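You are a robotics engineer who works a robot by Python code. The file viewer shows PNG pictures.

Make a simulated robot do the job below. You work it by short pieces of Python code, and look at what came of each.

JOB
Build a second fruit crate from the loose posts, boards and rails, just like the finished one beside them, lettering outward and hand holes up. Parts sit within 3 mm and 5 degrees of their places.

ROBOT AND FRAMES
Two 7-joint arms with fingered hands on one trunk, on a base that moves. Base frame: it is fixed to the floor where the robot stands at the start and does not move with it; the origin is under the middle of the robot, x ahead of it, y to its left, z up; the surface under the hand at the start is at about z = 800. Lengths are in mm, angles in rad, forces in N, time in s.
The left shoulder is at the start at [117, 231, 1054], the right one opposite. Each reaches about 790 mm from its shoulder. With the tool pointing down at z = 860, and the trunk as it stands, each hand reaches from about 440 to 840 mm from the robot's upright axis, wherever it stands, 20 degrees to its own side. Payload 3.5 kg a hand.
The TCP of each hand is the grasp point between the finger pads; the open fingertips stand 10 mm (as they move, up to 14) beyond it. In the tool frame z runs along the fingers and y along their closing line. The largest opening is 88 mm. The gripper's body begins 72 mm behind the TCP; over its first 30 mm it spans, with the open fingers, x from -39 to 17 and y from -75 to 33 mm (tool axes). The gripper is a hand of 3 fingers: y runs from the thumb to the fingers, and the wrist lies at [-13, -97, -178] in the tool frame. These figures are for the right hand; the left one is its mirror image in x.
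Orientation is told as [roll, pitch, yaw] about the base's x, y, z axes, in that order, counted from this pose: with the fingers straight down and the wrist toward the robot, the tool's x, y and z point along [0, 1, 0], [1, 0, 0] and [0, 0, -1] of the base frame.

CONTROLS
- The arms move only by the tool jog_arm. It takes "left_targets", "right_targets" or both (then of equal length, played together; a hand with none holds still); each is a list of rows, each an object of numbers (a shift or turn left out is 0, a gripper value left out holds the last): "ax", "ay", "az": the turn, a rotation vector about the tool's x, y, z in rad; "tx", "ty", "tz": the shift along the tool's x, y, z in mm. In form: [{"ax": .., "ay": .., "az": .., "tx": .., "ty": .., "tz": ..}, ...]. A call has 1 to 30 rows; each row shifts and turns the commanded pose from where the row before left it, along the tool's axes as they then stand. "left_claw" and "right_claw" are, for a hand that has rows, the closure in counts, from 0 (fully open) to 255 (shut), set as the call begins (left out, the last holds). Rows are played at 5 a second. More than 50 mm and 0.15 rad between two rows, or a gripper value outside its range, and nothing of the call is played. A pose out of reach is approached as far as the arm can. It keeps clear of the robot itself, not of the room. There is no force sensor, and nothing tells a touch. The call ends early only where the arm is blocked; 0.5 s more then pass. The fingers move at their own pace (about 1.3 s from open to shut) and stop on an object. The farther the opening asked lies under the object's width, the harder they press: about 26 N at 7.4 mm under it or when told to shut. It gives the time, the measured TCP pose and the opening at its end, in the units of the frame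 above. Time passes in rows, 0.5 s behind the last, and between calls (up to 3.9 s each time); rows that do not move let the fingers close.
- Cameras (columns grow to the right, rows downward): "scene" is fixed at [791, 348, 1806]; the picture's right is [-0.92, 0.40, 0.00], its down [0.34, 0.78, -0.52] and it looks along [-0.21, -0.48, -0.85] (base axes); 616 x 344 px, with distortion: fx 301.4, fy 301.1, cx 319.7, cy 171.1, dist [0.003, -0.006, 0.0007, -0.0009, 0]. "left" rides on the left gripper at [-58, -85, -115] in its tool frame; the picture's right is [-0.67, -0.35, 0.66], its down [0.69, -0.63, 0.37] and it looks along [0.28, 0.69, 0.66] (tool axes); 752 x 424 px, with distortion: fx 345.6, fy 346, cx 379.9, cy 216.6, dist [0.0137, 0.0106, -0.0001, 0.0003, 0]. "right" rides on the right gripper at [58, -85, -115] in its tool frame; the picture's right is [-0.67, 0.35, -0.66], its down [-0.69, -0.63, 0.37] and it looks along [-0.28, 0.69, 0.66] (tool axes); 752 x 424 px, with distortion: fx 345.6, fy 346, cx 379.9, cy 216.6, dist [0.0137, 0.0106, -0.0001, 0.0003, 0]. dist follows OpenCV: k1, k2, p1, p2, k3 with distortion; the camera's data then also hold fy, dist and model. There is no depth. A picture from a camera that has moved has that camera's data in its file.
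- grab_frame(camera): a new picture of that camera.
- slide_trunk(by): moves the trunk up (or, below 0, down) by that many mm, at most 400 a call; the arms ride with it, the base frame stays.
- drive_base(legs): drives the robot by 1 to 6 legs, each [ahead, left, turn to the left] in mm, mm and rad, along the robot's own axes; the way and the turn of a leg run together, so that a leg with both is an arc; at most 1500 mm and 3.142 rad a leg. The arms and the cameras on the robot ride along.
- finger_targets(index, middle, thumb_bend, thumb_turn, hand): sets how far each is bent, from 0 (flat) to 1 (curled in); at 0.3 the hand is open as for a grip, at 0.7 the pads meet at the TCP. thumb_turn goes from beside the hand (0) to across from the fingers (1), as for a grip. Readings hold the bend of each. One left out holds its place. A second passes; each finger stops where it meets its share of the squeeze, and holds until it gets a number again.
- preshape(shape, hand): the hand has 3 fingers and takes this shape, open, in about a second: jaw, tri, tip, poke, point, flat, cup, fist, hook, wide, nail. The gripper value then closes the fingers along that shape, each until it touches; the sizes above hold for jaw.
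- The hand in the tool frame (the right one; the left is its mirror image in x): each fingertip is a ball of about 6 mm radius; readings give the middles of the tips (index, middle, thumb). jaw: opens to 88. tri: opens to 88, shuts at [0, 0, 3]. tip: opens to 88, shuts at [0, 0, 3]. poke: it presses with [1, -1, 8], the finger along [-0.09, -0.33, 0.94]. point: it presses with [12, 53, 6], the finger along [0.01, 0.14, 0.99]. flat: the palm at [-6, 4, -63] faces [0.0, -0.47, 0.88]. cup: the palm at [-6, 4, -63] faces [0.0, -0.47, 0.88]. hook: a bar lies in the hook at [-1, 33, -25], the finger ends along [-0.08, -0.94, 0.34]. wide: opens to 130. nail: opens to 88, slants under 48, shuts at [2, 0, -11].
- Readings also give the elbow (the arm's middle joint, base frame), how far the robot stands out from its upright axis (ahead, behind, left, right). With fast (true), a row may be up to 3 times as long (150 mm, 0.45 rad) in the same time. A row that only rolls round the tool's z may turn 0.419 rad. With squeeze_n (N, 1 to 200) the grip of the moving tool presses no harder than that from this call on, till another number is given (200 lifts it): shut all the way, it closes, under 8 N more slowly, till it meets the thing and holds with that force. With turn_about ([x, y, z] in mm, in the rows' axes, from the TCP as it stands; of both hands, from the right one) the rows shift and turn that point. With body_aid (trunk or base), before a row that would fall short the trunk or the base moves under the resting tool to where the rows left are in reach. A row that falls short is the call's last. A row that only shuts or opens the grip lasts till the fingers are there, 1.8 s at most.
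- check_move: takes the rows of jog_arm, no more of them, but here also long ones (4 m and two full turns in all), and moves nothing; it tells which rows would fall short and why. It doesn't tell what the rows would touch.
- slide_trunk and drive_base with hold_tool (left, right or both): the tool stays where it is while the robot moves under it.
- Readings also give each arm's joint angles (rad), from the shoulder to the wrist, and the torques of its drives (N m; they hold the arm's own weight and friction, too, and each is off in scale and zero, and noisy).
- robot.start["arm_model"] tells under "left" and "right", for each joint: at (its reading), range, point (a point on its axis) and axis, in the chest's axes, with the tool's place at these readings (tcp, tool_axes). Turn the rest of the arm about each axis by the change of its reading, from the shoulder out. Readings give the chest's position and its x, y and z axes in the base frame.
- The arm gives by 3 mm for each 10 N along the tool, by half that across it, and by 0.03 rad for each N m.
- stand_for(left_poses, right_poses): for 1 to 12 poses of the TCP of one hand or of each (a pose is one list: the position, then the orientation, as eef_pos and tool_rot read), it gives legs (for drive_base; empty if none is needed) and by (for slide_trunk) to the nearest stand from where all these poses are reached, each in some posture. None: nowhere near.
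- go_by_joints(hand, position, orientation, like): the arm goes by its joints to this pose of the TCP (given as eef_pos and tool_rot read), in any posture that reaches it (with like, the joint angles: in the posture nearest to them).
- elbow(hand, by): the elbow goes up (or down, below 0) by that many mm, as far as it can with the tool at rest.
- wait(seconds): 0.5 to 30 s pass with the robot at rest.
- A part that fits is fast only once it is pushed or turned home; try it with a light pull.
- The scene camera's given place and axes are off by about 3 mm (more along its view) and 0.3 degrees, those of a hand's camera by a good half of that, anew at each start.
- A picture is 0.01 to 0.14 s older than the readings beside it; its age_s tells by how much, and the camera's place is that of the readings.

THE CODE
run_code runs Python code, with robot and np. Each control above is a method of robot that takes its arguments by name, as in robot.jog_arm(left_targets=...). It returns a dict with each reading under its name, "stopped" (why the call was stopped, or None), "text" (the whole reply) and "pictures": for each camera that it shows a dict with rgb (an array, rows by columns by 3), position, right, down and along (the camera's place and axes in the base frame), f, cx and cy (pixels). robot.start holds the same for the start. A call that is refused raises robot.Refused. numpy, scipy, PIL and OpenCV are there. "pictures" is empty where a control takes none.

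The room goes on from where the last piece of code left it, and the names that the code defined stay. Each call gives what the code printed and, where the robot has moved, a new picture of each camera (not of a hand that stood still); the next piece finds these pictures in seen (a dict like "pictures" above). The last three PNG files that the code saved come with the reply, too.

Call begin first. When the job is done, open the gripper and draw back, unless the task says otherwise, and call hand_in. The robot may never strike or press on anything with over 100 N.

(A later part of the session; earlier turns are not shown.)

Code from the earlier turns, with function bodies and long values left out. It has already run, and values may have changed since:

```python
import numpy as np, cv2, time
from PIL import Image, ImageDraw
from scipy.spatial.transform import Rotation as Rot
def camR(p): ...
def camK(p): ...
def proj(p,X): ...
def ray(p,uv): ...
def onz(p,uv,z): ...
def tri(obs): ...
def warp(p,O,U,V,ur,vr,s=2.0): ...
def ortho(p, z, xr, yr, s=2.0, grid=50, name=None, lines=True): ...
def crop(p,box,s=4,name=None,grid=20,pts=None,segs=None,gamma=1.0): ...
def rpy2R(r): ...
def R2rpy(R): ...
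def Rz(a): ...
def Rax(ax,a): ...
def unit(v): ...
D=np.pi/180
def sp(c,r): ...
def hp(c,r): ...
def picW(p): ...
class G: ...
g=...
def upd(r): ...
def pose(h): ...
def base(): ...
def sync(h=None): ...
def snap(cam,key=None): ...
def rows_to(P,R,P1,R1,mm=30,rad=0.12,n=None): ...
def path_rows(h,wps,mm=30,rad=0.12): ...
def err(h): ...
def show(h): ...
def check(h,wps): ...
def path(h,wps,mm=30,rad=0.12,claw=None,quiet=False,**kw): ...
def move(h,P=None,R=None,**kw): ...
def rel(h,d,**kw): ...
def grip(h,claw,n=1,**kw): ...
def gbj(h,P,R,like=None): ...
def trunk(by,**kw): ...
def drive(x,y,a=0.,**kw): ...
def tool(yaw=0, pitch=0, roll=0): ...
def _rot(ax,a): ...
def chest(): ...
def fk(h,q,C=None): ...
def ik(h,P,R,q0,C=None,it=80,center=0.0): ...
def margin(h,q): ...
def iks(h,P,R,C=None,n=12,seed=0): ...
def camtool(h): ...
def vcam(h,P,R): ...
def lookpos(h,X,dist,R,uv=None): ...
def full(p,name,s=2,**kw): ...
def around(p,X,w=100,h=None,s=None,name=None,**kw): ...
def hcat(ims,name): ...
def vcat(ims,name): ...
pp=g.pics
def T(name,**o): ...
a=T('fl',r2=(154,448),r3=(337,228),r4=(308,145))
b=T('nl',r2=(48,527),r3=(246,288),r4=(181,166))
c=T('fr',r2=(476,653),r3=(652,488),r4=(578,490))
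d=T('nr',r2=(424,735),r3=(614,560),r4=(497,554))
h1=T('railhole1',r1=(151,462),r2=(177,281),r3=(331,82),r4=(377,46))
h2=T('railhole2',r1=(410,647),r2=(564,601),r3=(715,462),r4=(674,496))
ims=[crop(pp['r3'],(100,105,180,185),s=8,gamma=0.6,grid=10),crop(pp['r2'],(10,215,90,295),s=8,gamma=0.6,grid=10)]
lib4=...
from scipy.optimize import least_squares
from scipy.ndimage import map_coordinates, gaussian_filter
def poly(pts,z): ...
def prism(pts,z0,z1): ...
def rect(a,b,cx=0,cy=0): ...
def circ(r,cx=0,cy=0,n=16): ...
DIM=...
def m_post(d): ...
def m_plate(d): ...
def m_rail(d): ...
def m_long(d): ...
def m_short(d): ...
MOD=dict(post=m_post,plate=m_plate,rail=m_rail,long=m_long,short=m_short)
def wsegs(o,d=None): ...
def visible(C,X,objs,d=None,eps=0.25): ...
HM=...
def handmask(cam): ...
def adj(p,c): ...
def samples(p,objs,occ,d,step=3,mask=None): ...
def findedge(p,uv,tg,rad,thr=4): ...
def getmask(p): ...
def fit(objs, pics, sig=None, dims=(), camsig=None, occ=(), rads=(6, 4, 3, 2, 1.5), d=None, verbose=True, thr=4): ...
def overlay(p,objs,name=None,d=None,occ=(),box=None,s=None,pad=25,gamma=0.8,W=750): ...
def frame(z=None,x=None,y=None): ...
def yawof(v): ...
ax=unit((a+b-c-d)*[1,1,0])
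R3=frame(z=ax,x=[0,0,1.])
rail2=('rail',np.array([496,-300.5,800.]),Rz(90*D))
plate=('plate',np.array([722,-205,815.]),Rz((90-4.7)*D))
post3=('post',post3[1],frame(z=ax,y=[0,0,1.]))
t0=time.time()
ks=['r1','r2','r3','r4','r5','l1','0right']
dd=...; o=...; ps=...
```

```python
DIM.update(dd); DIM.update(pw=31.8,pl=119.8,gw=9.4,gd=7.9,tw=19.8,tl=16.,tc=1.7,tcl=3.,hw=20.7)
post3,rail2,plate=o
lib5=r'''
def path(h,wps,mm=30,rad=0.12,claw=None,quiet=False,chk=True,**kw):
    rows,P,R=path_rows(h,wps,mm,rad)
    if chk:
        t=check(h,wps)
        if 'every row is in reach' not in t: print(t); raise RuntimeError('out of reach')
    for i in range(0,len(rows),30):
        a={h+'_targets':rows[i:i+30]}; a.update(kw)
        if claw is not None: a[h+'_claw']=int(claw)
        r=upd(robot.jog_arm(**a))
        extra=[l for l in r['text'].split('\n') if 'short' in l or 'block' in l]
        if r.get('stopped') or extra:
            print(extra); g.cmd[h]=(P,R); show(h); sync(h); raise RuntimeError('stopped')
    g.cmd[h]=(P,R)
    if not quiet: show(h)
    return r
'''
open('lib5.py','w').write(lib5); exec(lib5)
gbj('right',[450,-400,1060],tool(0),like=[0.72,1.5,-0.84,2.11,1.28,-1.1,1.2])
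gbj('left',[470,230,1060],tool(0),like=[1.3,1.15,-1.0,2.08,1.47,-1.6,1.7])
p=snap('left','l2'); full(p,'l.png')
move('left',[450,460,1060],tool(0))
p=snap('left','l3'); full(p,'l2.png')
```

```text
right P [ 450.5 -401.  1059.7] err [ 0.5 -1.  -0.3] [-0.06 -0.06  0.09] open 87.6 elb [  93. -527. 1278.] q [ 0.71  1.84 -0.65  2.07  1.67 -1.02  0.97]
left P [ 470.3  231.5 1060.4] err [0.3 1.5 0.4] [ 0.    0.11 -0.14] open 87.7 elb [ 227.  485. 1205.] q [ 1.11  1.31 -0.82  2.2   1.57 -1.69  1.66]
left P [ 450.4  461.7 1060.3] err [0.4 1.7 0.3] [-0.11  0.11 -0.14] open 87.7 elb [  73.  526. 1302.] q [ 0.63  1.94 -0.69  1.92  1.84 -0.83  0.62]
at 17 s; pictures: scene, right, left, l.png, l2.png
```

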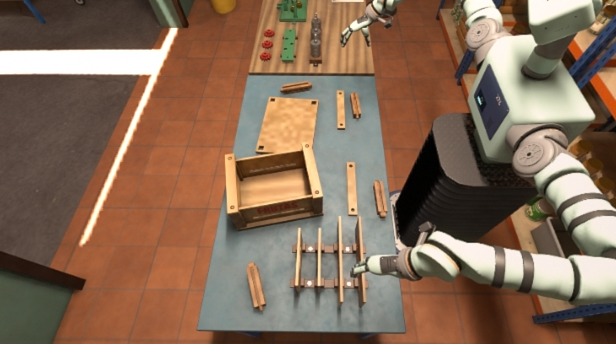

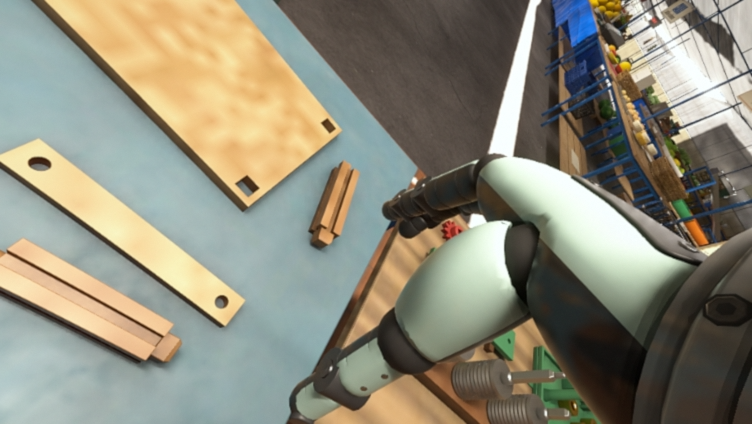

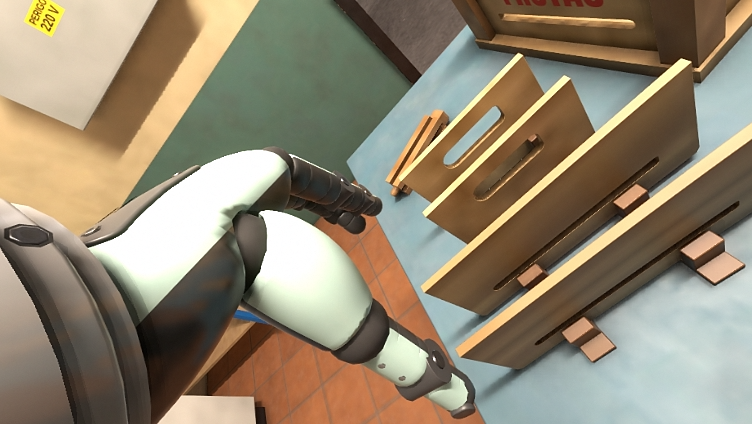

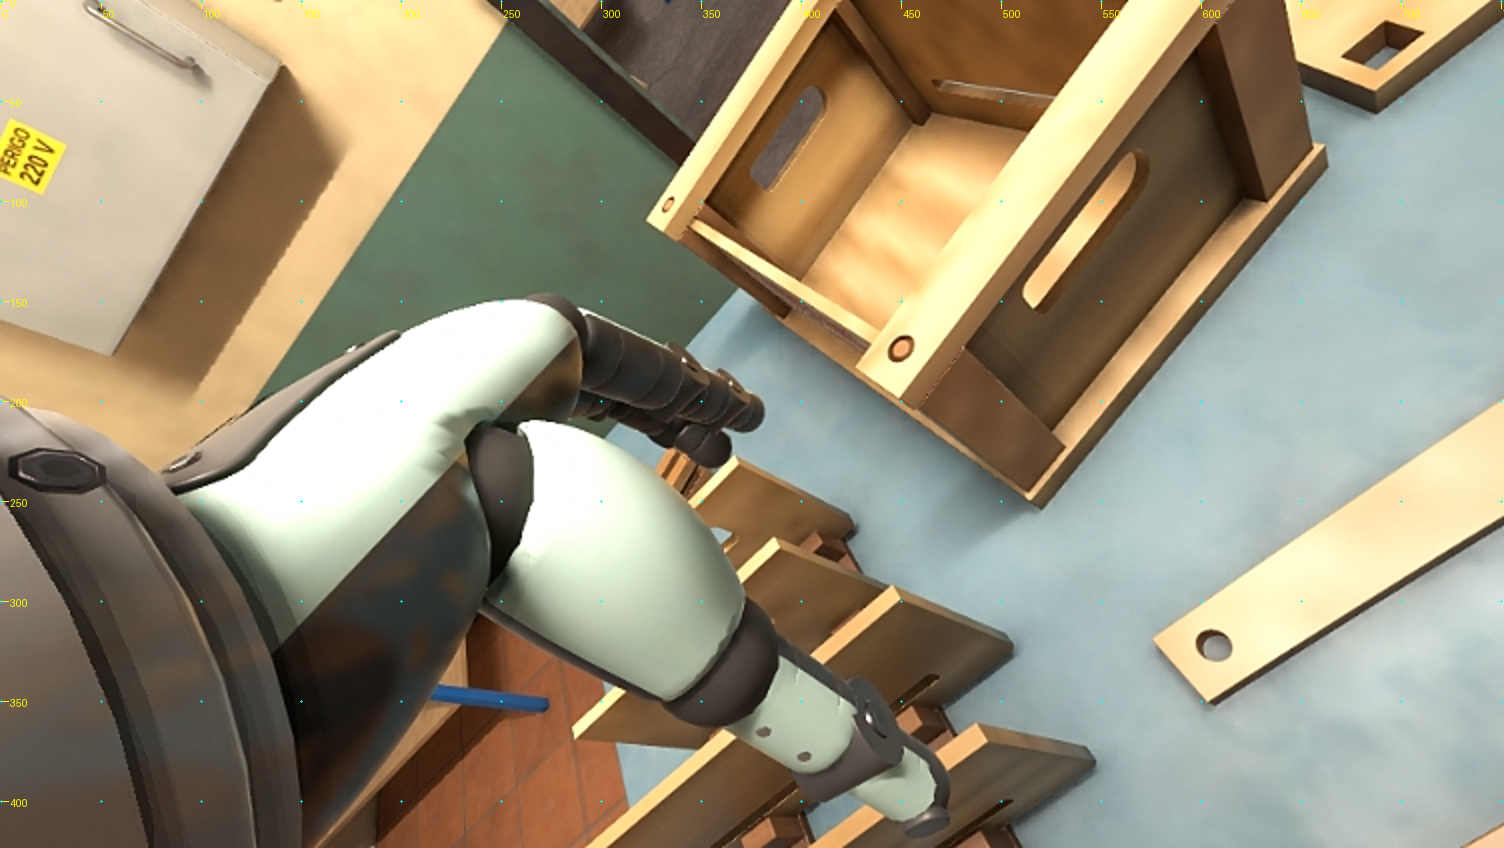

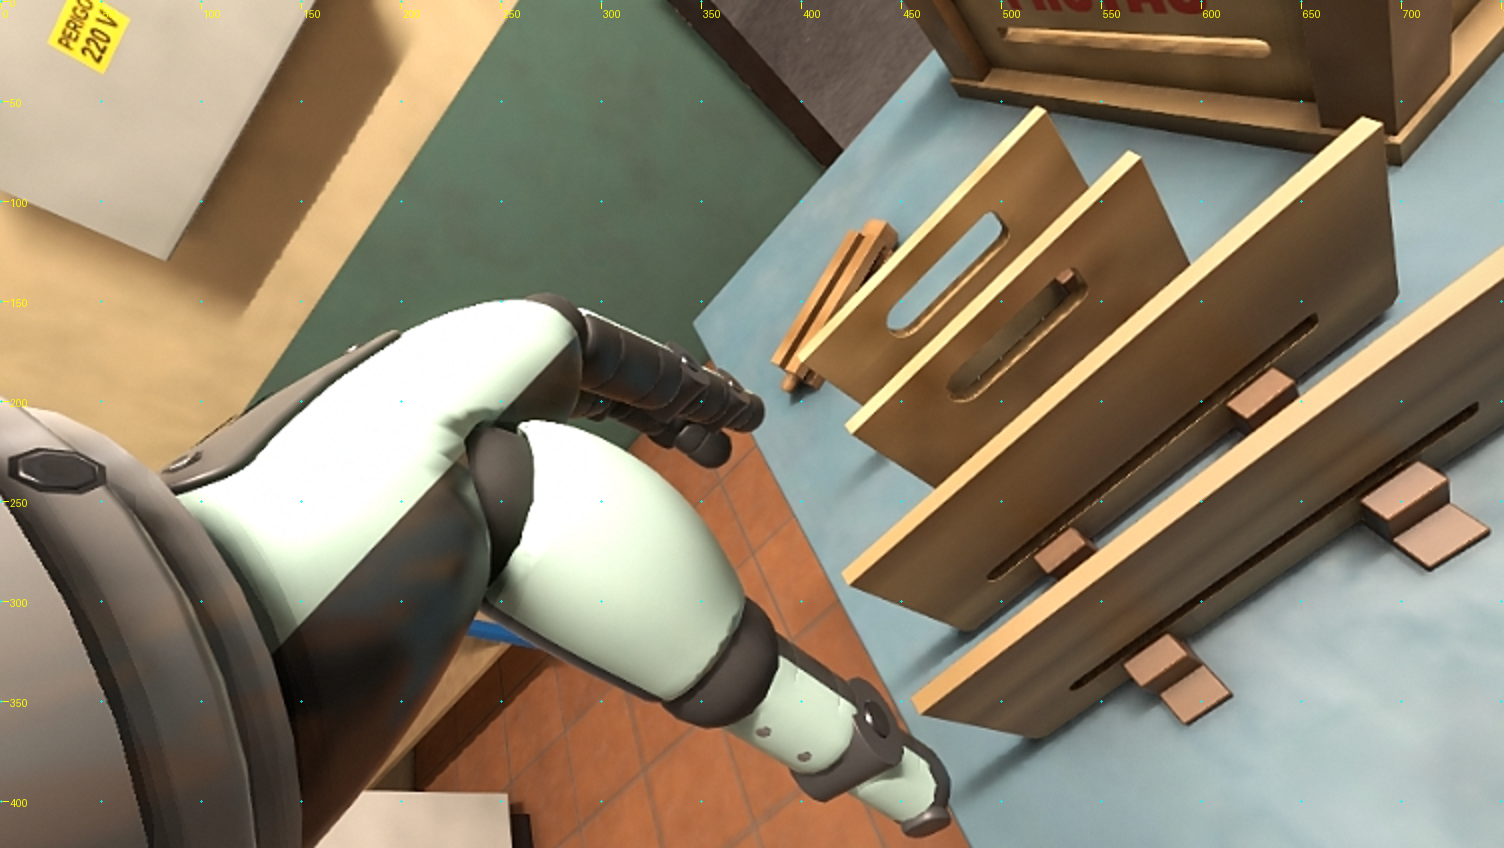

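```python
R=tool(-60); P=np.array([720,470,1040.])
print(check('left',[(P,R)]))
move('left',P,R)
p=snap('left','l4'); full(p,'l.png')
```

```text
left hand would fall short: row 2 (row 2: the arm is stretched; short by 90.0 mm and 0.349 rad; no clear posture reaches the last pose from here; it does with the base 200.0 mm ahead and 0.0 to the left; with body_aid the robot looks for a place from which the rows are in reach)
left fingertips at the last pose, as now bent (base frame): [[849.0, 86.0, 1038.0], [863.0, 87.0, 1037.0], [844.0, 185.0, 1039.0]]
left hand would fall short: row 2 (row 2: the arm is stretched; short by 90.0 mm and 0.349 rad; no clear posture reaches the last pose from here; it does with the base 200.0 mm ahead and 0.0 to the left; with body_aid the robot looks for a place from which the rows are in reach)
left fingertips at the last pose, as now bent (base frame): [[849.0, 86.0, 1038.0], [863.0, 87.0, 1037.0], [844.0, 185.0, 1039.0]]
Traceback (most recent call last):
  File "code12", line 4, in <module>
    move('left',P,R)
    ~~~~^^^^^^^^^^^^
RuntimeError: out of reach
at 17 s; pictures: scene
```

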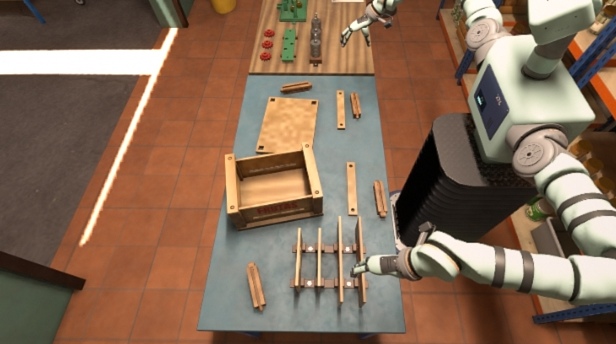

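```python
R=tool(-20,15); P=np.array([620,430,1050.])
print(check('left',[(P,R)]))
move('left',P,R)
p=snap('left','l4'); full(p,'l.png')
R=tool(-10,15); P=np.array([390,200,1000.])
path('left',[([430,300,1050.],R),(P,R)])
p=snap('left','l5'); full(p,'l2.png')
```

```text
every row is in reach
left fingertips at the last pose, as now bent (base frame): [[772.0, 104.0, 1035.0], [782.0, 113.0, 1034.0], [707.0, 174.0, 1062.0]]
left P [ 619.5  430.  1049.9] err [-0.5  0.  -0.1] [-0.09 -0.26 -0.08] open 87.7 elb [ 293.  425. 1202.] q [ 1.31  1.02 -0.77  0.78  1.93 -1.68  0.14]
left P [388.9 201.5 999.9] err [-1.1  1.5 -0.1] [ 0.04  0.24 -0.16] open 87.7 elb [ 228.  486. 1196.] q [ 1.1   1.3  -0.95  2.32  1.71 -1.69  1.62]
at 22 s; pictures: scene, left, l.png, l2.png
```

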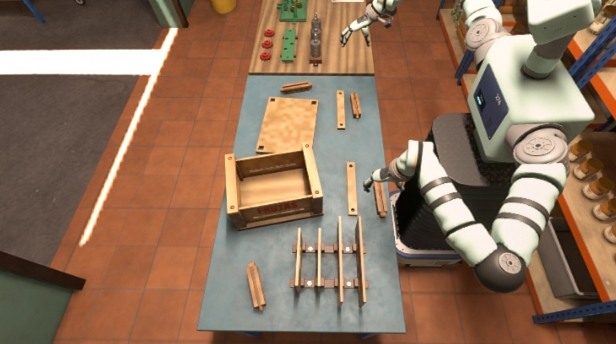

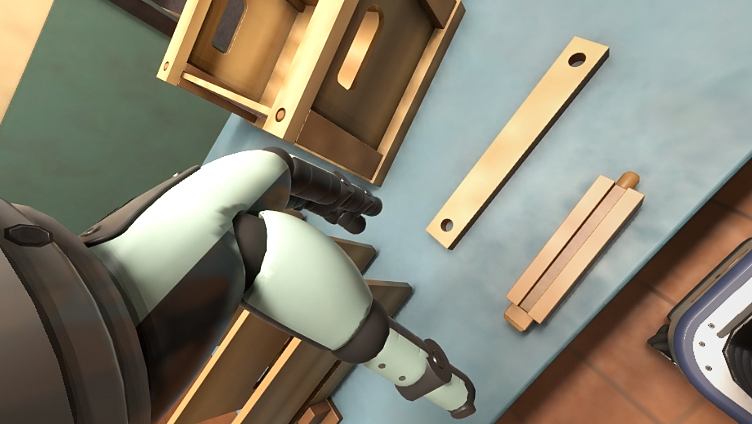

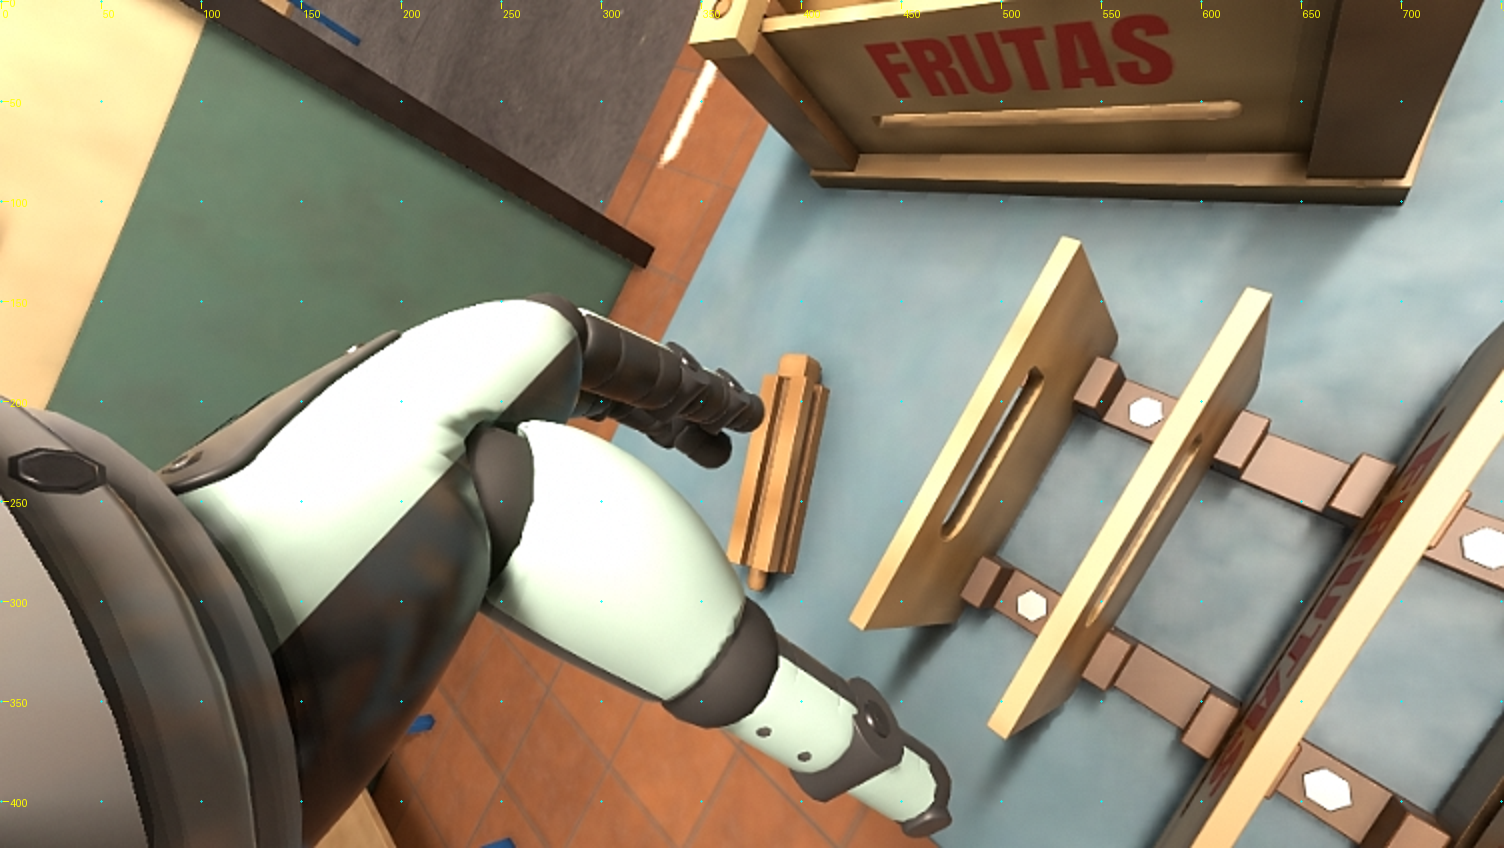

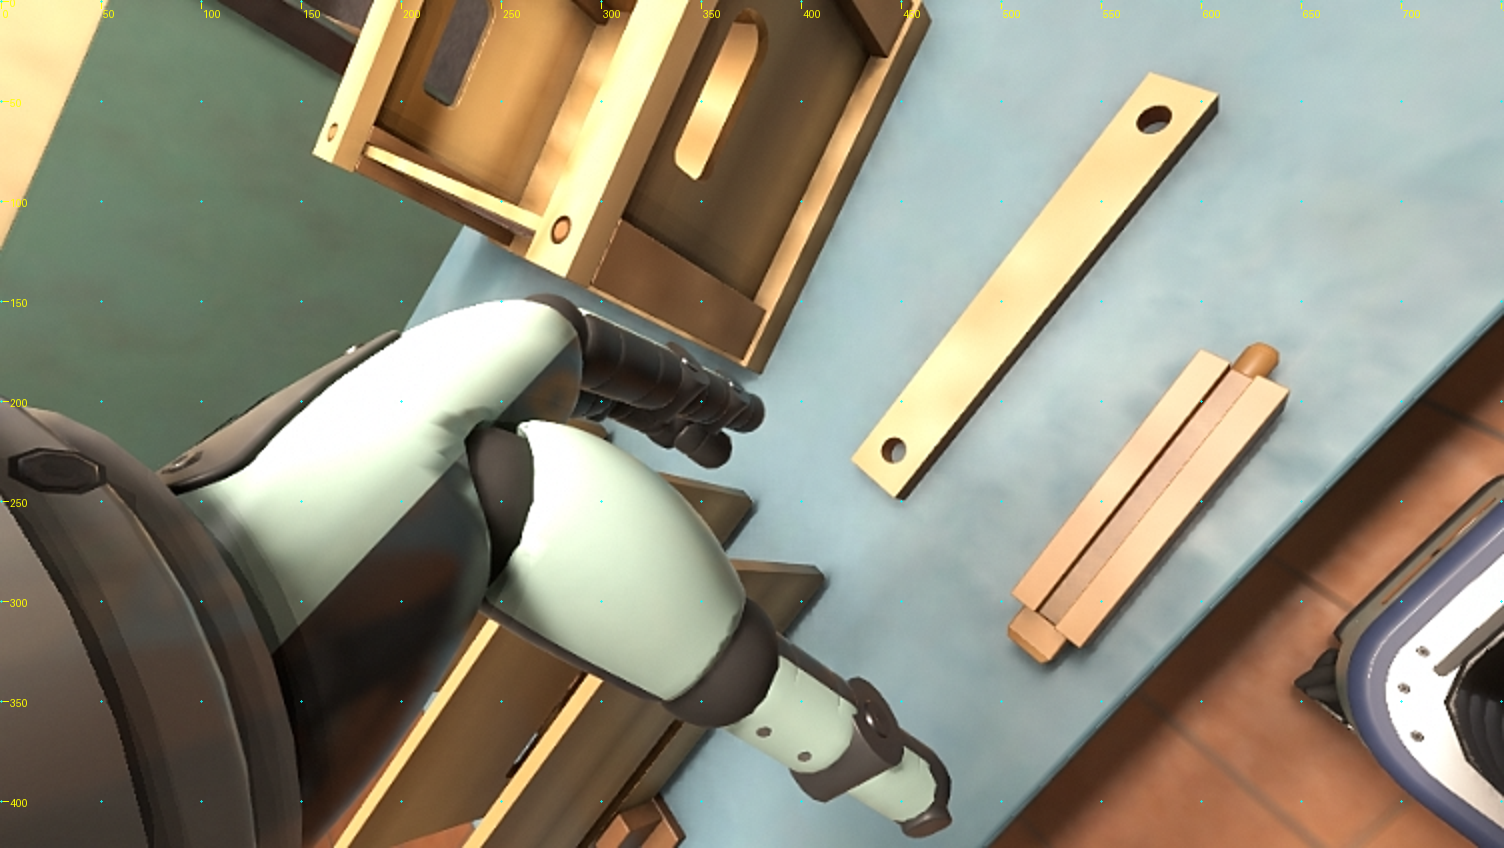

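```python
T('L1 top near-left',l3=(923,715),l4=(1215,848)) if 0 else None
T('S2 top left-near',l3=(808,364),l4=(866,630))
T('S2 top right-near',l3=(1046,112),l4=(1080,241))
T('S1 top left-near',l3=(855,436),l4=(1007,738))
T('S1 top right-near',l3=(1141,157),l4=(1271,293))
T('L2 top right-near',l3=(1382,123),l2=(905,590))
T('L2 top left-near',l3=(852,587),l2=(581,740))
print(onz(pp['l3'],[hp(923,715),hp(852,587),hp(1382,123)],924))
p1a=onz(pp['l4'],[hp(761,378),hp(727,562)],832); print(p1a)
print(onz(pp['l5'],[hp(1013,594),hp(1080,645),hp(1202,350),hp(1290,393)],832))
print(onz(pp['l5'],[hp(893,450),hp(1154,120)],813))
print(onz(pp['r5'],[hp(893,450)],813))
snap('right','r6'); crop(pp['r6'],(280,140,400,270),s=6,name='a.png',grid=10)
```

```text
S2 top left-near [643.4 467.4 922.4] [(np.float64(-0.5), np.float64(0.3)), (np.float64(0.5), np.float64(-0.7))]
S2 top right-near [643.2 300.6 924.3] [(np.float64(0.1), np.float64(-0.1)), (np.float64(-0.1), np.float64(0.2))]
S1 top left-near [581.9 468.5 923.2] [(np.float64(-0.1), np.float64(0.0)), (np.float64(0.1), np.float64(-0.1))]
S1 top right-near [581.3 301.  924.8] [(np.float64(0.0), np.float64(-0.0)), (np.float64(-0.0), np.float64(0.0))]
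L2 top right-near [523.8 258.6 920.4] [(np.float64(-2.0), np.float64(-1.1)), (np.float64(1.3), np.float64(1.3))]
L2 top left-near [600.7 539.1 851.1] [(np.float64(-13.3), np.float64(-23.4)), (np.float64(9.5), np.float64(22.4))]
[[458.717 509.534 924.   ]
 [519.93  508.869 924.   ]
 [519.902 260.875 924.   ]]
[[814.854 403.203 832.   ]
 [773.46  512.52  832.   ]]
[[378.871 202.322 832.   ]
 [348.858 200.495 832.   ]
 [384.226  84.088 832.   ]
 [352.894  83.439 832.   ]]
[[467.982 189.433 813.   ]
 [465.102   3.869 813.   ]]
[[ 761.734 -473.267  813.   ]]
at 22 s; pictures: a.png
```

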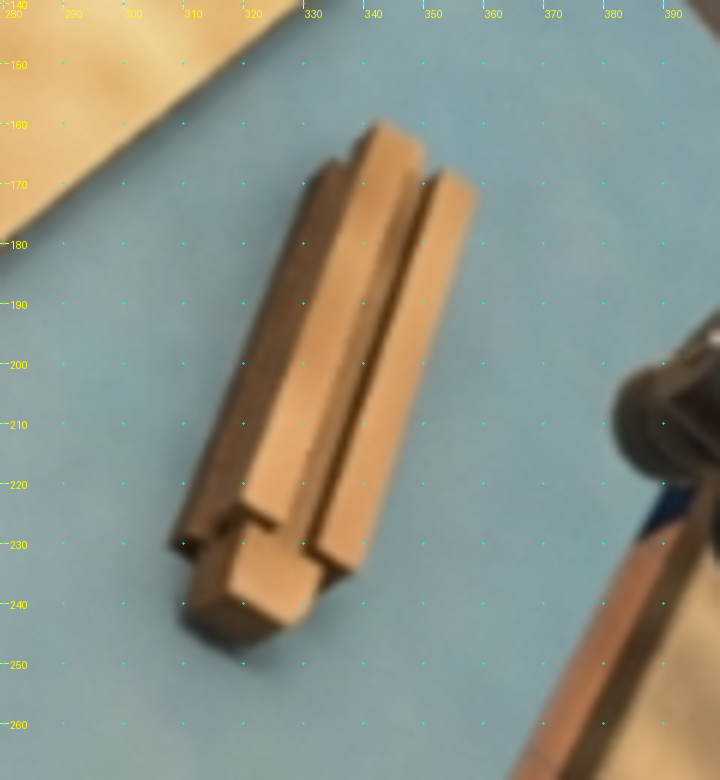

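```python
def lying(p0,p1):
    z=unit([p1[0]-p0[0],p1[1]-p0[1],0]); return ('post',np.array([p0[0],p0[1],815.9]),frame(z=z,y=[0,0,1.]))
a=onz(pp['r6'],[(319.5,222),(338.5,234.5),(343,159.5),(359,171)],832); print(a)
post4=lying((a[0]+a[1])/2,(a[2]+a[3])/2)
post2=lying([363.9,201.4],[368.5,83.7])
post1=lying([814.85-14.9,403.2-5.6],[773.46-14.9,512.5-5.6])
rail1=('rail',np.array([466.5,96.6,800.]),Rz(89.1*D))
DIM.update(Ll=248,Sl=168,Bh=118,Bt=8)
L1=('long',np.array([462.7,385,806.]),Rz(90*D)); L2=('long',np.array([524,385,806.]),Rz(90*D))
S1=('short',np.array([585.6,384.7,806.]),Rz(90*D)); S2=('short',np.array([647.3,384.3,806.]),Rz(90*D))
flat=[5,5,0.5,0,0,5]
(post4,_),_,_=fit([post4,plate],[pp[k] for k in ('r6','r1','r2','r3')],sig=[flat,[0]*6],camsig=[1,1,1,.2,.2,.2],rads=(3,2,1.5))
(post2,rail1),_,_=fit([post2,rail1],[pp[k] for k in ('l5','0left')],sig=[flat,flat],camsig=[1,1,1,.2,.2,.2],rads=(3,2,1.5))
o,dd,ps=fit([L1,L2,S1,S2,post1],[pp[k] for k in ('l3','l4','l2','0left')],sig=[[5,5,3,0,2,2]]*4+[flat],dims=['Ll','Sl','Bh','Bt'],camsig=[1,1,1,.2,.2,.2],rads=(4,3,2,1.5))
L1,L2,S1,S2,post1=o
overlay(ps[0],o,'a.png',d=dd,W=1300); overlay(ps[1],o,'b.png',d=dd,W=1300)
```

```text
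[[ 638.347 -421.646  832.   ]
 [ 644.972 -451.883  832.   ]
 [ 753.47  -394.691  832.   ]
 [ 761.841 -424.381  832.   ]]
fit inl ['515/557', '490/539', '422/455', '362/389'] {}
   post [ 642.1  -438.91  814.98] d [ 0.44 -2.14 -0.92  0.    0.    0.35] sd [0.43 0.2  0.35 0.   0.   0.11]
   plate [ 720.4  -205.34  815.94] d [0. 0. 0. 0. 0. 0.] sd [0. 0. 0. 0. 0. 0.]
   cams [[0.29, -0.15, -0.21, -0.09, 0.04, -0.06], [0.61, -0.12, 0.68, -0.01, 0.05, -0.01], [0.5, 0.2, 0.21, -0.06, 0.2, -0.03], [-0.52, 0.01, -0.18, -0.13, 0.23, -0.09]]
fit inl ['627/644', '471/568'] {}
   post [365.6  203.17 815.08] d [ 1.7   1.77 -0.82  0.    0.    0.26] sd [0.91 1.   0.41 0.   0.   0.15]
   rail [468.52  97.43 800.32] d [2.02 0.83 0.32 0.   0.   0.13] sd [0.93 1.08 0.41 0.   0.   0.15]
   cams [[0.36, -0.04, 0.86, 0.17, -0.19, 0.05], [-0.5, -0.06, 1.15, -0.04, -0.16, -0.04]]
fit inl ['1126/1181', '938/1006', '296/338', '367/429'] {'Ll': np.float64(246.46), 'Sl': np.float64(167.1), 'Bh': np.float64(124.77), 'Bt': np.float64(7.25)}
   long [460.89 385.48 799.68] d [-1.81  0.48 -6.32  0.    0.87 -0.38] sd [0.74 0.67 0.8  0.   0.11 0.1 ]
   long [522.84 384.72 802.08] d [-1.16 -0.28 -3.92  0.    0.3  -0.36] sd [0.78 0.66 0.69 0.   0.11 0.1 ]
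   short [585.64 384.45 802.16] d [ 0.04 -0.25 -3.84  0.   -0.27 -0.44] sd [0.84 0.68 0.65 0.   0.13 0.1 ]
   short [647.12 384.15 801.84] d [-0.18 -0.15 -4.16  0.   -0.14 -0.46] sd [0.91 0.72 0.62 0.   0.16 0.12]
   post [800.93 393.7  816.06] d [ 0.98 -3.9   0.16  0.    0.   -1.54] sd [1.06 0.91 0.45 0.   0.   0.19]
   cams [[1.03, -0.64, 0.37, -0.11, 0.09, 0.11], [0.11, -0.37, 0.77, -0.01, -0.02, -0.05], [-0.87, 0.95, -0.35, -0.02, 0.01, 0.15], [-0.18, 0.22, 0.59, -0.03, 0.0, 0.07]]
at 22 s; pictures: a.png, b.png
```

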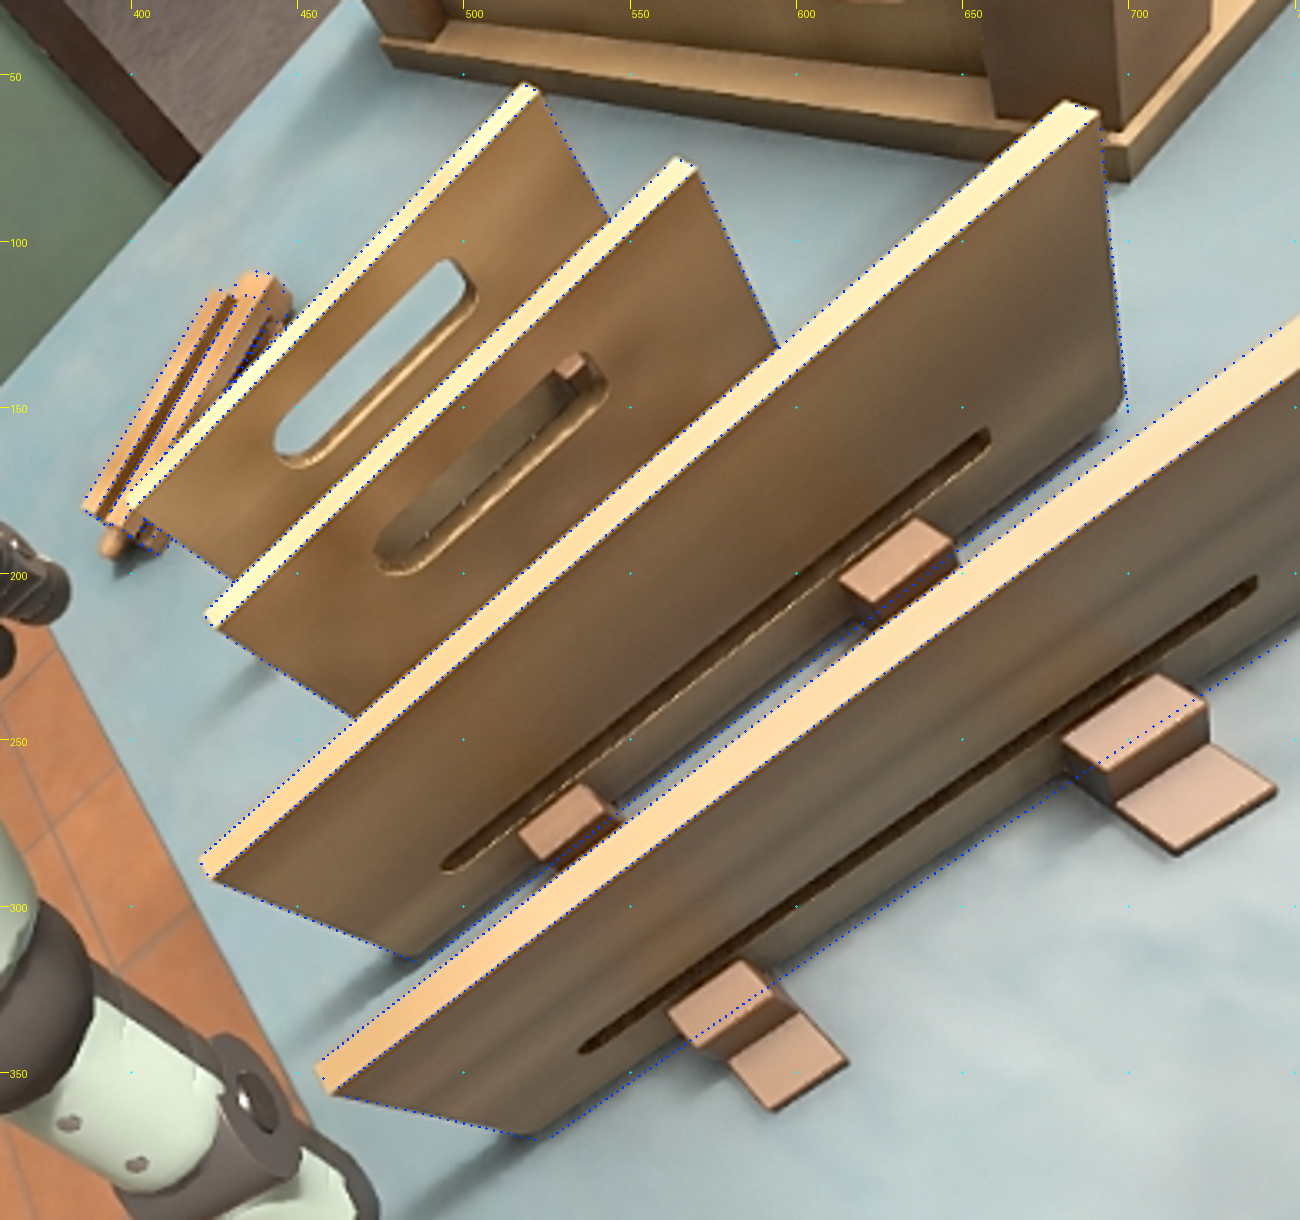

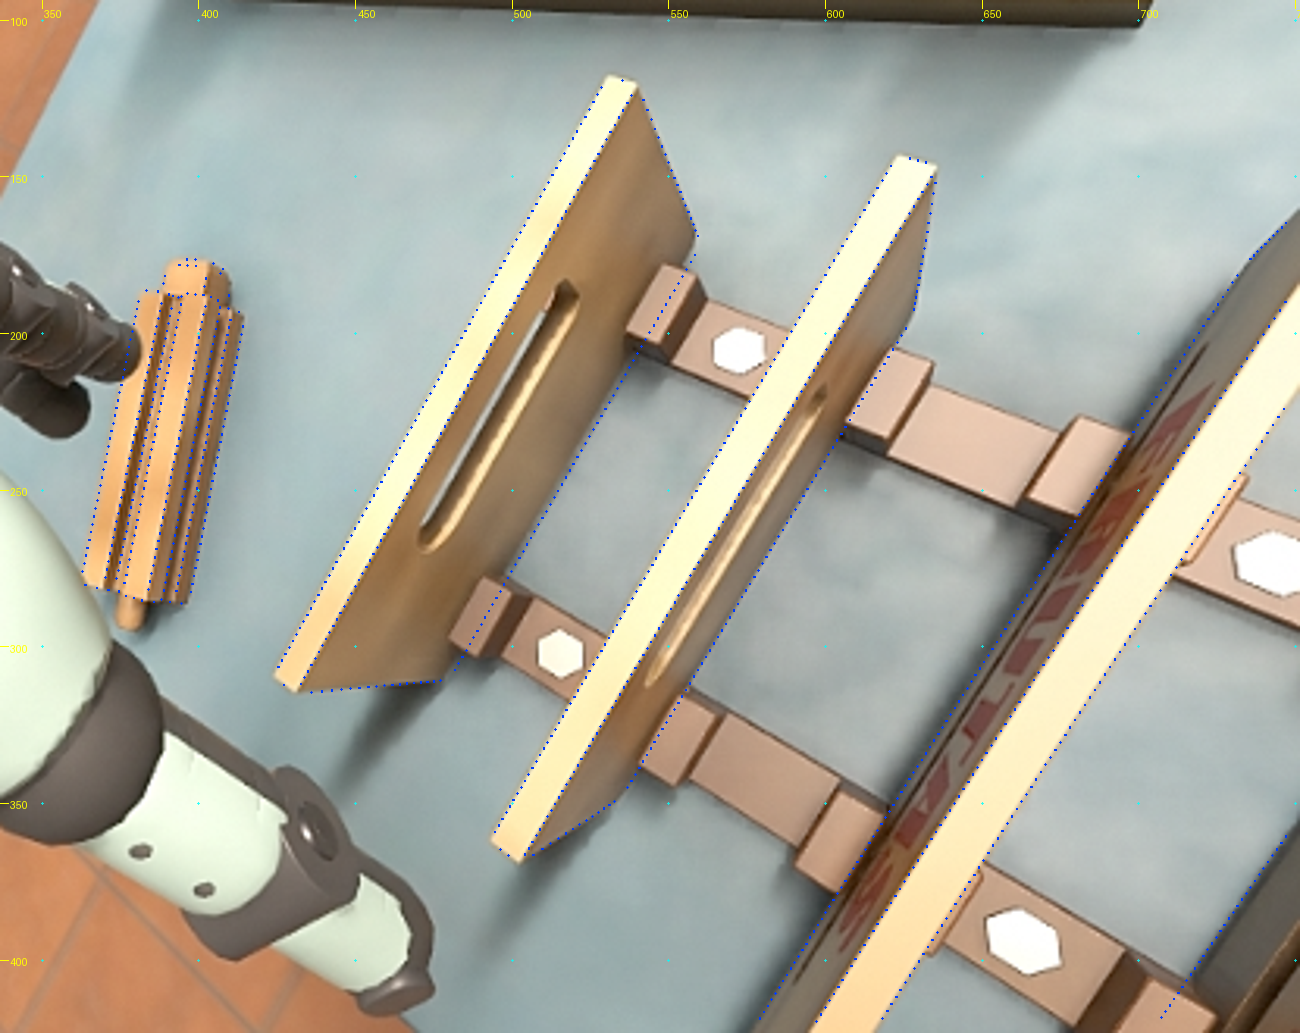

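```python
DIM.update(Ll=247.5,Sl=167.5,Bh=119,Bt=7.6)
L1,L2,S1,S2=[(k,P+[0,0,dz],R) for (k,P,R),dz in zip((L1,L2,S1,S2),(5.8,4.5,4.5,4.5))]
def chest_at(bx,by,ba,z):
    x=np.interp(z,[913,1038,1198,1370],[120,61,3,-10]); pit=np.interp(z,[913,1038,1198,1370],[26,16.5,5.2,0])*D
    R=Rz(ba*D); return np.array([bx,by,0])+R@[x,0,z], R@Rot.from_euler('y',pit).as_matrix()
def hole(i,j,pl=None):
    pl=pl or plate; return pl[1]+pl[2]@[i*DIM['hx'],j*DIM['hy'],0]
def slot(name,pl=None):
    pl=pl or plate; i=1 if name[1]=='L' else -1; j=1 if name[0]=='N' else -1
    k={(-1,-1):0,(1,-1):1,(1,1):2,(-1,1):3}[(i,j)]
    return ('post',hole(i,j,pl),pl[2]@Rz(k*np.pi/2))
for n in ('FR','FL','NR','NL'): s=slot(n); print(n,s[1].round(1),s[2][:,0].round(2),s[2][:,1].round(2))
def gr(alpha,side):
    # tool axes in the post frame; side=+1: thumb on the grooved side face
    a=alpha*D; y=np.array([-side,0,0.]); z=-np.array([0,np.cos(a),np.sin(a)]); return frame(z=z,y=y)
def best(h,P,R,C,n=10):
    s=iks(h,P,R,C,n=n)
    s=[q for q in s if (fk(h,q,C)[2][3]-C[0])@C[1][:,1]*(1 if h=='left' else -1)>150]
    return (round(margin(h,s[0]),2),s[0].round(2),fk(h,s[0],C)[2][3].round(0)) if s else None
t0=time.time()
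C=chest_at(0,0,0,1150)
for yaw in range(-180,180,30): print(yaw,best('right',[550,-230,920],tool(yaw),C))
print(time.time()-t0)
```

```text
FR [ 801.4 -345.9  815.9] [0.09 1.   0.  ] [-1.    0.09  0.  ]
FL [824.6 -81.  815.9] [-1.    0.09  0.  ] [-0.09 -1.    0.  ]
NR [ 616.3 -329.7  815.9] [ 1.   -0.09  0.  ] [0.09 1.   0.  ]
NL [639.4 -64.8 815.9] [-0.09 -1.    0.  ] [ 1.   -0.09  0.  ]
-180 (np.float64(0.5), array([ 1.74,  0.59, -1.97,  0.69, -1.64,  2.36, -0.57]), array([ 377., -281., 1175.]))
-150 (np.float64(0.52), array([ 1.82,  0.58, -2.05,  0.87, -1.77,  2.26, -0.87]), array([ 377., -271., 1197.]))
-120 (np.float64(0.5), array([ 1.9 ,  0.64, -2.06,  1.17, -1.89,  2.05, -1.01]), array([ 371., -281., 1225.]))
-90 (np.float64(0.55), array([ 1.92,  0.75, -2.02,  1.47, -2.12,  1.87, -1.15]), array([ 361., -310., 1241.]))
-60 (np.float64(0.54), array([ 1.93,  0.89, -2.01,  1.73, -2.32,  1.63, -1.31]), array([ 345., -347., 1252.]))
-30 (np.float64(0.62), array([ 1.23,  1.05, -1.1 ,  1.9 ,  1.39, -1.91,  2.24]), array([ 302., -432., 1112.]))
0 (np.float64(0.59), array([ 1.03,  1.12, -0.87,  1.93,  1.26, -1.5 ,  1.47]), array([ 267., -461., 1089.]))
30 (np.float64(0.69), array([ 0.95,  1.15, -0.76,  1.82,  1.5 , -1.19,  0.64]), array([ 251., -472., 1085.]))
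60 (np.float64(0.91), array([ 0.95,  1.07, -0.67,  1.6 ,  1.95, -1.32, -0.13]), array([ 262., -459., 1070.]))
90 (np.float64(1.06), array([ 1.08,  0.97, -0.73,  1.32, -1.81,  1.66,  1.51]), array([ 295., -429., 1076.]))
120 (np.float64(0.98), array([ 1.41,  0.92, -1.24,  1.03, -1.55,  1.88,  0.79]), array([ 336., -390., 1133.]))
150 (np.float64(0.72), array([ 1.67,  0.73, -1.81,  0.77, -1.4 ,  2.14,  0.04]), array([ 368., -322., 1171.]))
4.709195852279663
at 22 s; pictures: none, as the robot has not moved
```

```python
def gpose(o,Rg,zg,off=(0,0,0)): return o[1]+o[2]@np.array([0,0,zg])+o[2]@Rg@np.array(off,float), o[2]@Rg
for nm,h,src,dst,al,side,bs in [('P4-FR','right',post4,'FR',0,1,[(60,-100),(60,-250)]),('P4-FR','right',post4,'FR',45,1,[(60,-100),(60,-250)]),
    ('P1-FL','right',post1,'FL',0,1,[(80,100),(80,550)]),('P1-FL','right',post1,'FL',30,1,[(80,100),(80,550)]),
    ('P3-NL','right',post3,'NL',45,1,[(80,100),(-50,0)]),('P2-NR','left',post2,'NR',0,-1,[(0,-350),(-100,-100)])]:
    for b in bs:
        for z in (1038,1130):
            C=chest_at(b[0],b[1],0,z); Rg=gr(al,side)
            print(nm,al,b,z,'pick',best(h,*gpose(src,Rg,75),C,6),'| place',best(h,*gpose(slot(dst),Rg,75),C,6))
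```

```text
P4-FR 0 (60, -100) 1038 pick (np.float64(0.29), array([ 1.73,  0.98, -1.55,  1.3 ,  1.8 , -1.98,  2.72]), array([ 444., -480., 1060.])) | place (np.float64(0.87), array([ 1.18,  0.61, -0.89,  1.36,  1.99,  1.93, -0.63]), array([ 425., -432.,  891.]))
P4-FR 0 (60, -100) 1130 pick (np.float64(0.57), array([ 1.21,  0.6 , -0.86,  0.9 ,  1.15, -2.  ,  2.44]), array([ 411., -427., 1025.])) | place (np.float64(0.72), array([ 1.05,  0.32, -0.8 ,  0.82,  1.91,  1.54, -0.24]), array([ 387., -362.,  955.]))
P4-FR 0 (60, -250) 1038 pick (np.float64(0.13), array([ 2.  ,  0.6 , -1.91,  1.15,  2.11, -1.89,  2.87]), array([ 478., -507., 1096.])) | place (np.float64(0.58), array([ 1.32,  0.18, -0.86,  1.  ,  1.77,  2.02, -0.7 ]), array([ 440., -446.,  889.]))
P4-FR 0 (60, -250) 1130 pick (np.float64(0.48), array([ 1.25,  0.08, -0.24,  0.64,  2.15,  2.13, -2.2 ]), array([ 412., -434., 1003.])) | place None
P4-FR 45 (60, -100) 1038 pick None | place (np.float64(0.63), array([ 1.28,  0.42, -0.39,  1.26,  2.1 ,  2.23, -1.73]), array([ 447., -378.,  904.]))
P4-FR 45 (60, -100) 1130 pick None | place (np.float64(0.58), array([ 1.14,  0.17, -0.17,  0.88,  2.07,  1.71, -1.41]), array([ 403., -324.,  978.]))
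P4-FR 45 (60, -250) 1038 pick None | place (np.float64(0.49), array([ 1.5 ,  0.08, -0.43,  0.89,  1.95,  2.25, -1.59]), array([ 456., -410.,  940.]))
P4-FR 45 (60, -250) 1130 pick None | place None
P1-FL 0 (80, 100) 1038 pick None | place (np.float64(0.84), array([ 1.56,  0.95, -1.73,  0.94,  0.71,  0.87,  2.14]), array([ 458., -288., 1006.]))
P1-FL 0 (80, 100) 1130 pick None | place None
P1-FL 0 (80, 550) 1038 pick (np.float64(1.04), array([ 1.41,  0.64, -0.84,  1.3 ,  1.28, -1.39,  0.92]), array([477., 230., 955.])) | place None
P1-FL 0 (80, 550) 1130 pick (np.float64(0.88), array([ 1.51,  0.53, -1.51,  0.91,  1.48, -0.76,  0.75]), array([ 460.,  272., 1084.])) | place None
P1-FL 30 (80, 100) 1038 pick None | place (np.float64(1.07), array([ 1.15,  0.73, -0.3 ,  1.1 ,  1.77, -1.01,  0.79]), array([ 436., -275.,  912.]))
P1-FL 30 (80, 100) 1130 pick None | place (np.float64(0.49), array([ 1.43,  0.17,  1.69,  0.52,  0.33, -1.37, -0.02]), array([ 452., -138., 1040.]))
P1-FL 30 (80, 550) 1038 pick (np.float64(0.95), array([ 1.84,  0.61, -1.61,  1.31,  1.26, -1.4 ,  1.25]), array([ 501.,  280., 1056.])) | place None
P1-FL 30 (80, 550) 1130 pick (np.float64(0.76), array([ 1.57,  0.36, -1.65,  0.91,  1.1 , -1.13,  1.11]), array([ 463.,  326., 1084.])) | place None
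P3-NL 45 (80, 100) 1038 pick None | place (np.float64(0.69), array([ 1.81,  0.8 , -1.7 ,  0.76, -1.07,  2.17,  1.44]), array([ 488., -228., 1059.]))
P3-NL 45 (80, 100) 1130 pick (np.float64(0.06), array([ 0.24,  1.37, -0.79,  2.45,  0.57, -1.99,  1.55]), array([ 193., -427., 1043.])) | place None
P3-NL 45 (-50, 0) 1038 pick (np.float64(0.14), array([ 1.52,  1.26, -1.52,  2.37,  1.39, -2.34,  2.02]), array([ 275., -456., 1044.])) | place None
P3-NL 45 (-50, 0) 1130 pick (np.float64(0.44), array([ 0.81,  0.97, -1.05,  2.07,  0.87, -2.22,  1.58]), array([ 200., -445.,  990.])) | place None
P2-NR 0 (0, -350) 1038 pick (np.float64(0.26), array([-0.19,  0.85,  0.79,  2.25, -2.58,  1.73,  2.72]), array([ 16., 132., 862.])) | place (np.float64(0.89), array([ 1.57,  0.99, -1.65,  1.62,  1.3 ,  0.57,  1.47]), array([ 373.,   50., 1015.]))
P2-NR 0 (0, -350) 1130 pick (np.float64(0.42), array([ 0.41,  1.97, -1.08,  2.1 ,  0.28, -0.31,  1.76]), array([  99.,  177., 1219.])) | place (np.float64(0.88), array([ 1.32,  0.72, -1.69,  1.19,  0.96,  0.76,  1.68]), array([ 351.,    0., 1045.]))
P2-NR 0 (-100, -100) 1038 pick (np.float64(0.09), array([ 1.04,  1.38, -0.84,  2.43,  1.3 , -1.68,  1.89]), array([ 161.,  402., 1004.])) | place None
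P2-NR 0 (-100, -100) 1130 pick (np.float64(0.33), array([ 0.75,  1.13, -0.89,  2.18,  0.96, -1.53,  1.72]), array([ 124.,  382., 1020.])) | place None
at 22 s; pictures: none, as the robot has not moved
```

```python
p=pp['s1']; 
segs=[]
for x in (150,200,238):
    for y in (150,-150): segs.append(([x,y,300],[x,y,900]))
    segs.append(([x,-150,900],[x,150,900])); segs.append(([x,-150,800],[x,150,800]))
hcat([crop(p,(370,90,570,290),s=3.5,gamma=0.45),crop(p,(370,90,570,290),s=3.5,gamma=0.45,segs=segs)],'a.png')
```

```text
at 22 s; pictures: a.png
```

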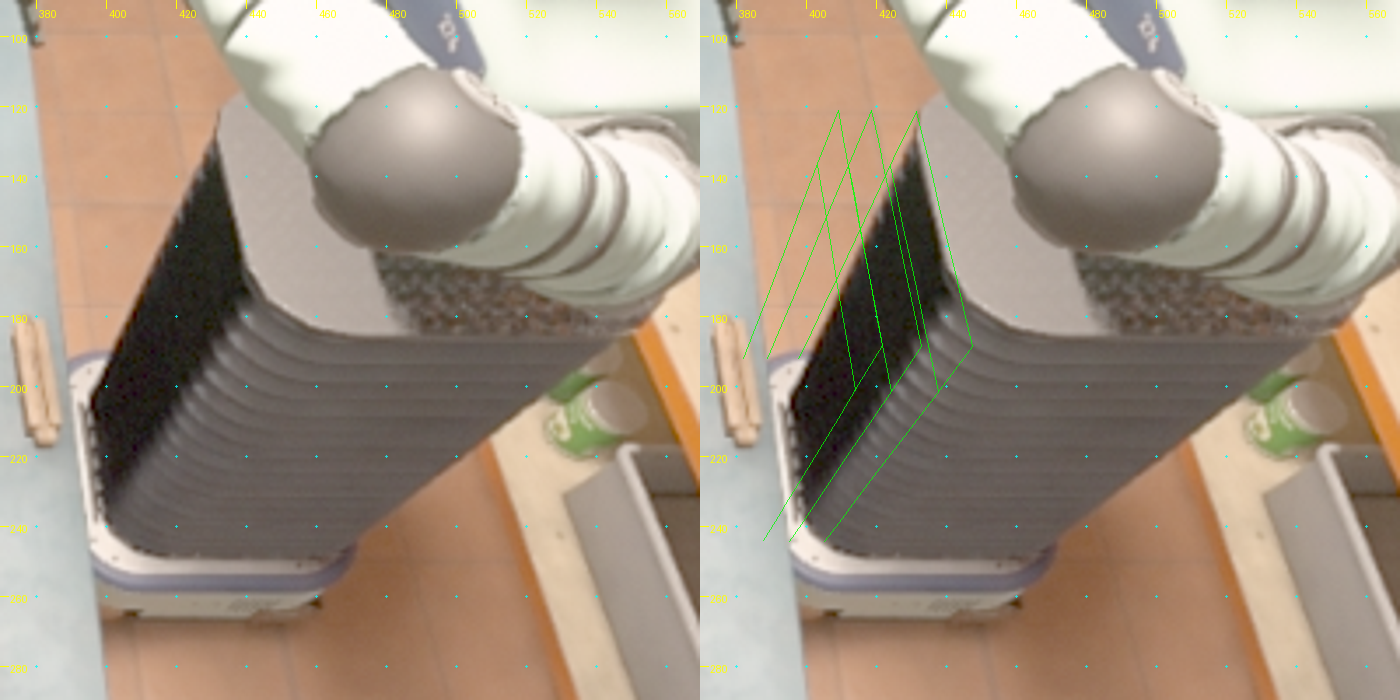

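```python
move('left',[470,200,1170],tool(-15))
move('right',[480,-330,1170],tool(0))
trunk(-110)
print(g.st['chest axes'])
drive(55,-110,0)
show('left');show('right'); print(g.st['stands out'])
```

```text
left P [ 469.9  201.  1171.7] err [-0.1  1.   1.7] [-0.12  0.21 -0.03] open 87.7 elb [ 238.  471. 1261.] q [ 1.4   1.32 -0.78  2.07  1.94 -1.72  1.36]
right P [ 479.3 -329.7 1169.6] err [-0.7  0.3 -0.4] [-0.23  0.11 -0.02] open 87.6 elb [ 168. -515. 1265.] q [ 1.18  1.57 -0.65  1.98  1.92 -1.65  1.25]
trunk [-164.0, 291.0] chest [  40.755    0.484 1079.8  ]
[[0.8882, -0.3997, -0.2264], [0.4105, 0.9119, 0.0003], [0.2064, -0.0932, 0.974]]
base [  61.272 -108.323    0.003]
left P [ 527.3   97.8 1060.7] err [0. 0. 0.] [0. 0. 0.] open 87.7 elb [ 308.  379. 1167.] q [ 1.66  1.51 -0.87  2.22  2.02 -1.66  1.42]
right P [ 538.6 -432.4 1063.1] err [0. 0. 0.] [0. 0. 0.] open 87.6 elb [ 225. -626. 1166.] q [ 1.28  1.79 -0.6   2.11  2.02 -1.58  1.26]
[542.0, 255.0, 552.0, 586.0]
at 29 s; pictures: scene, right, left
```

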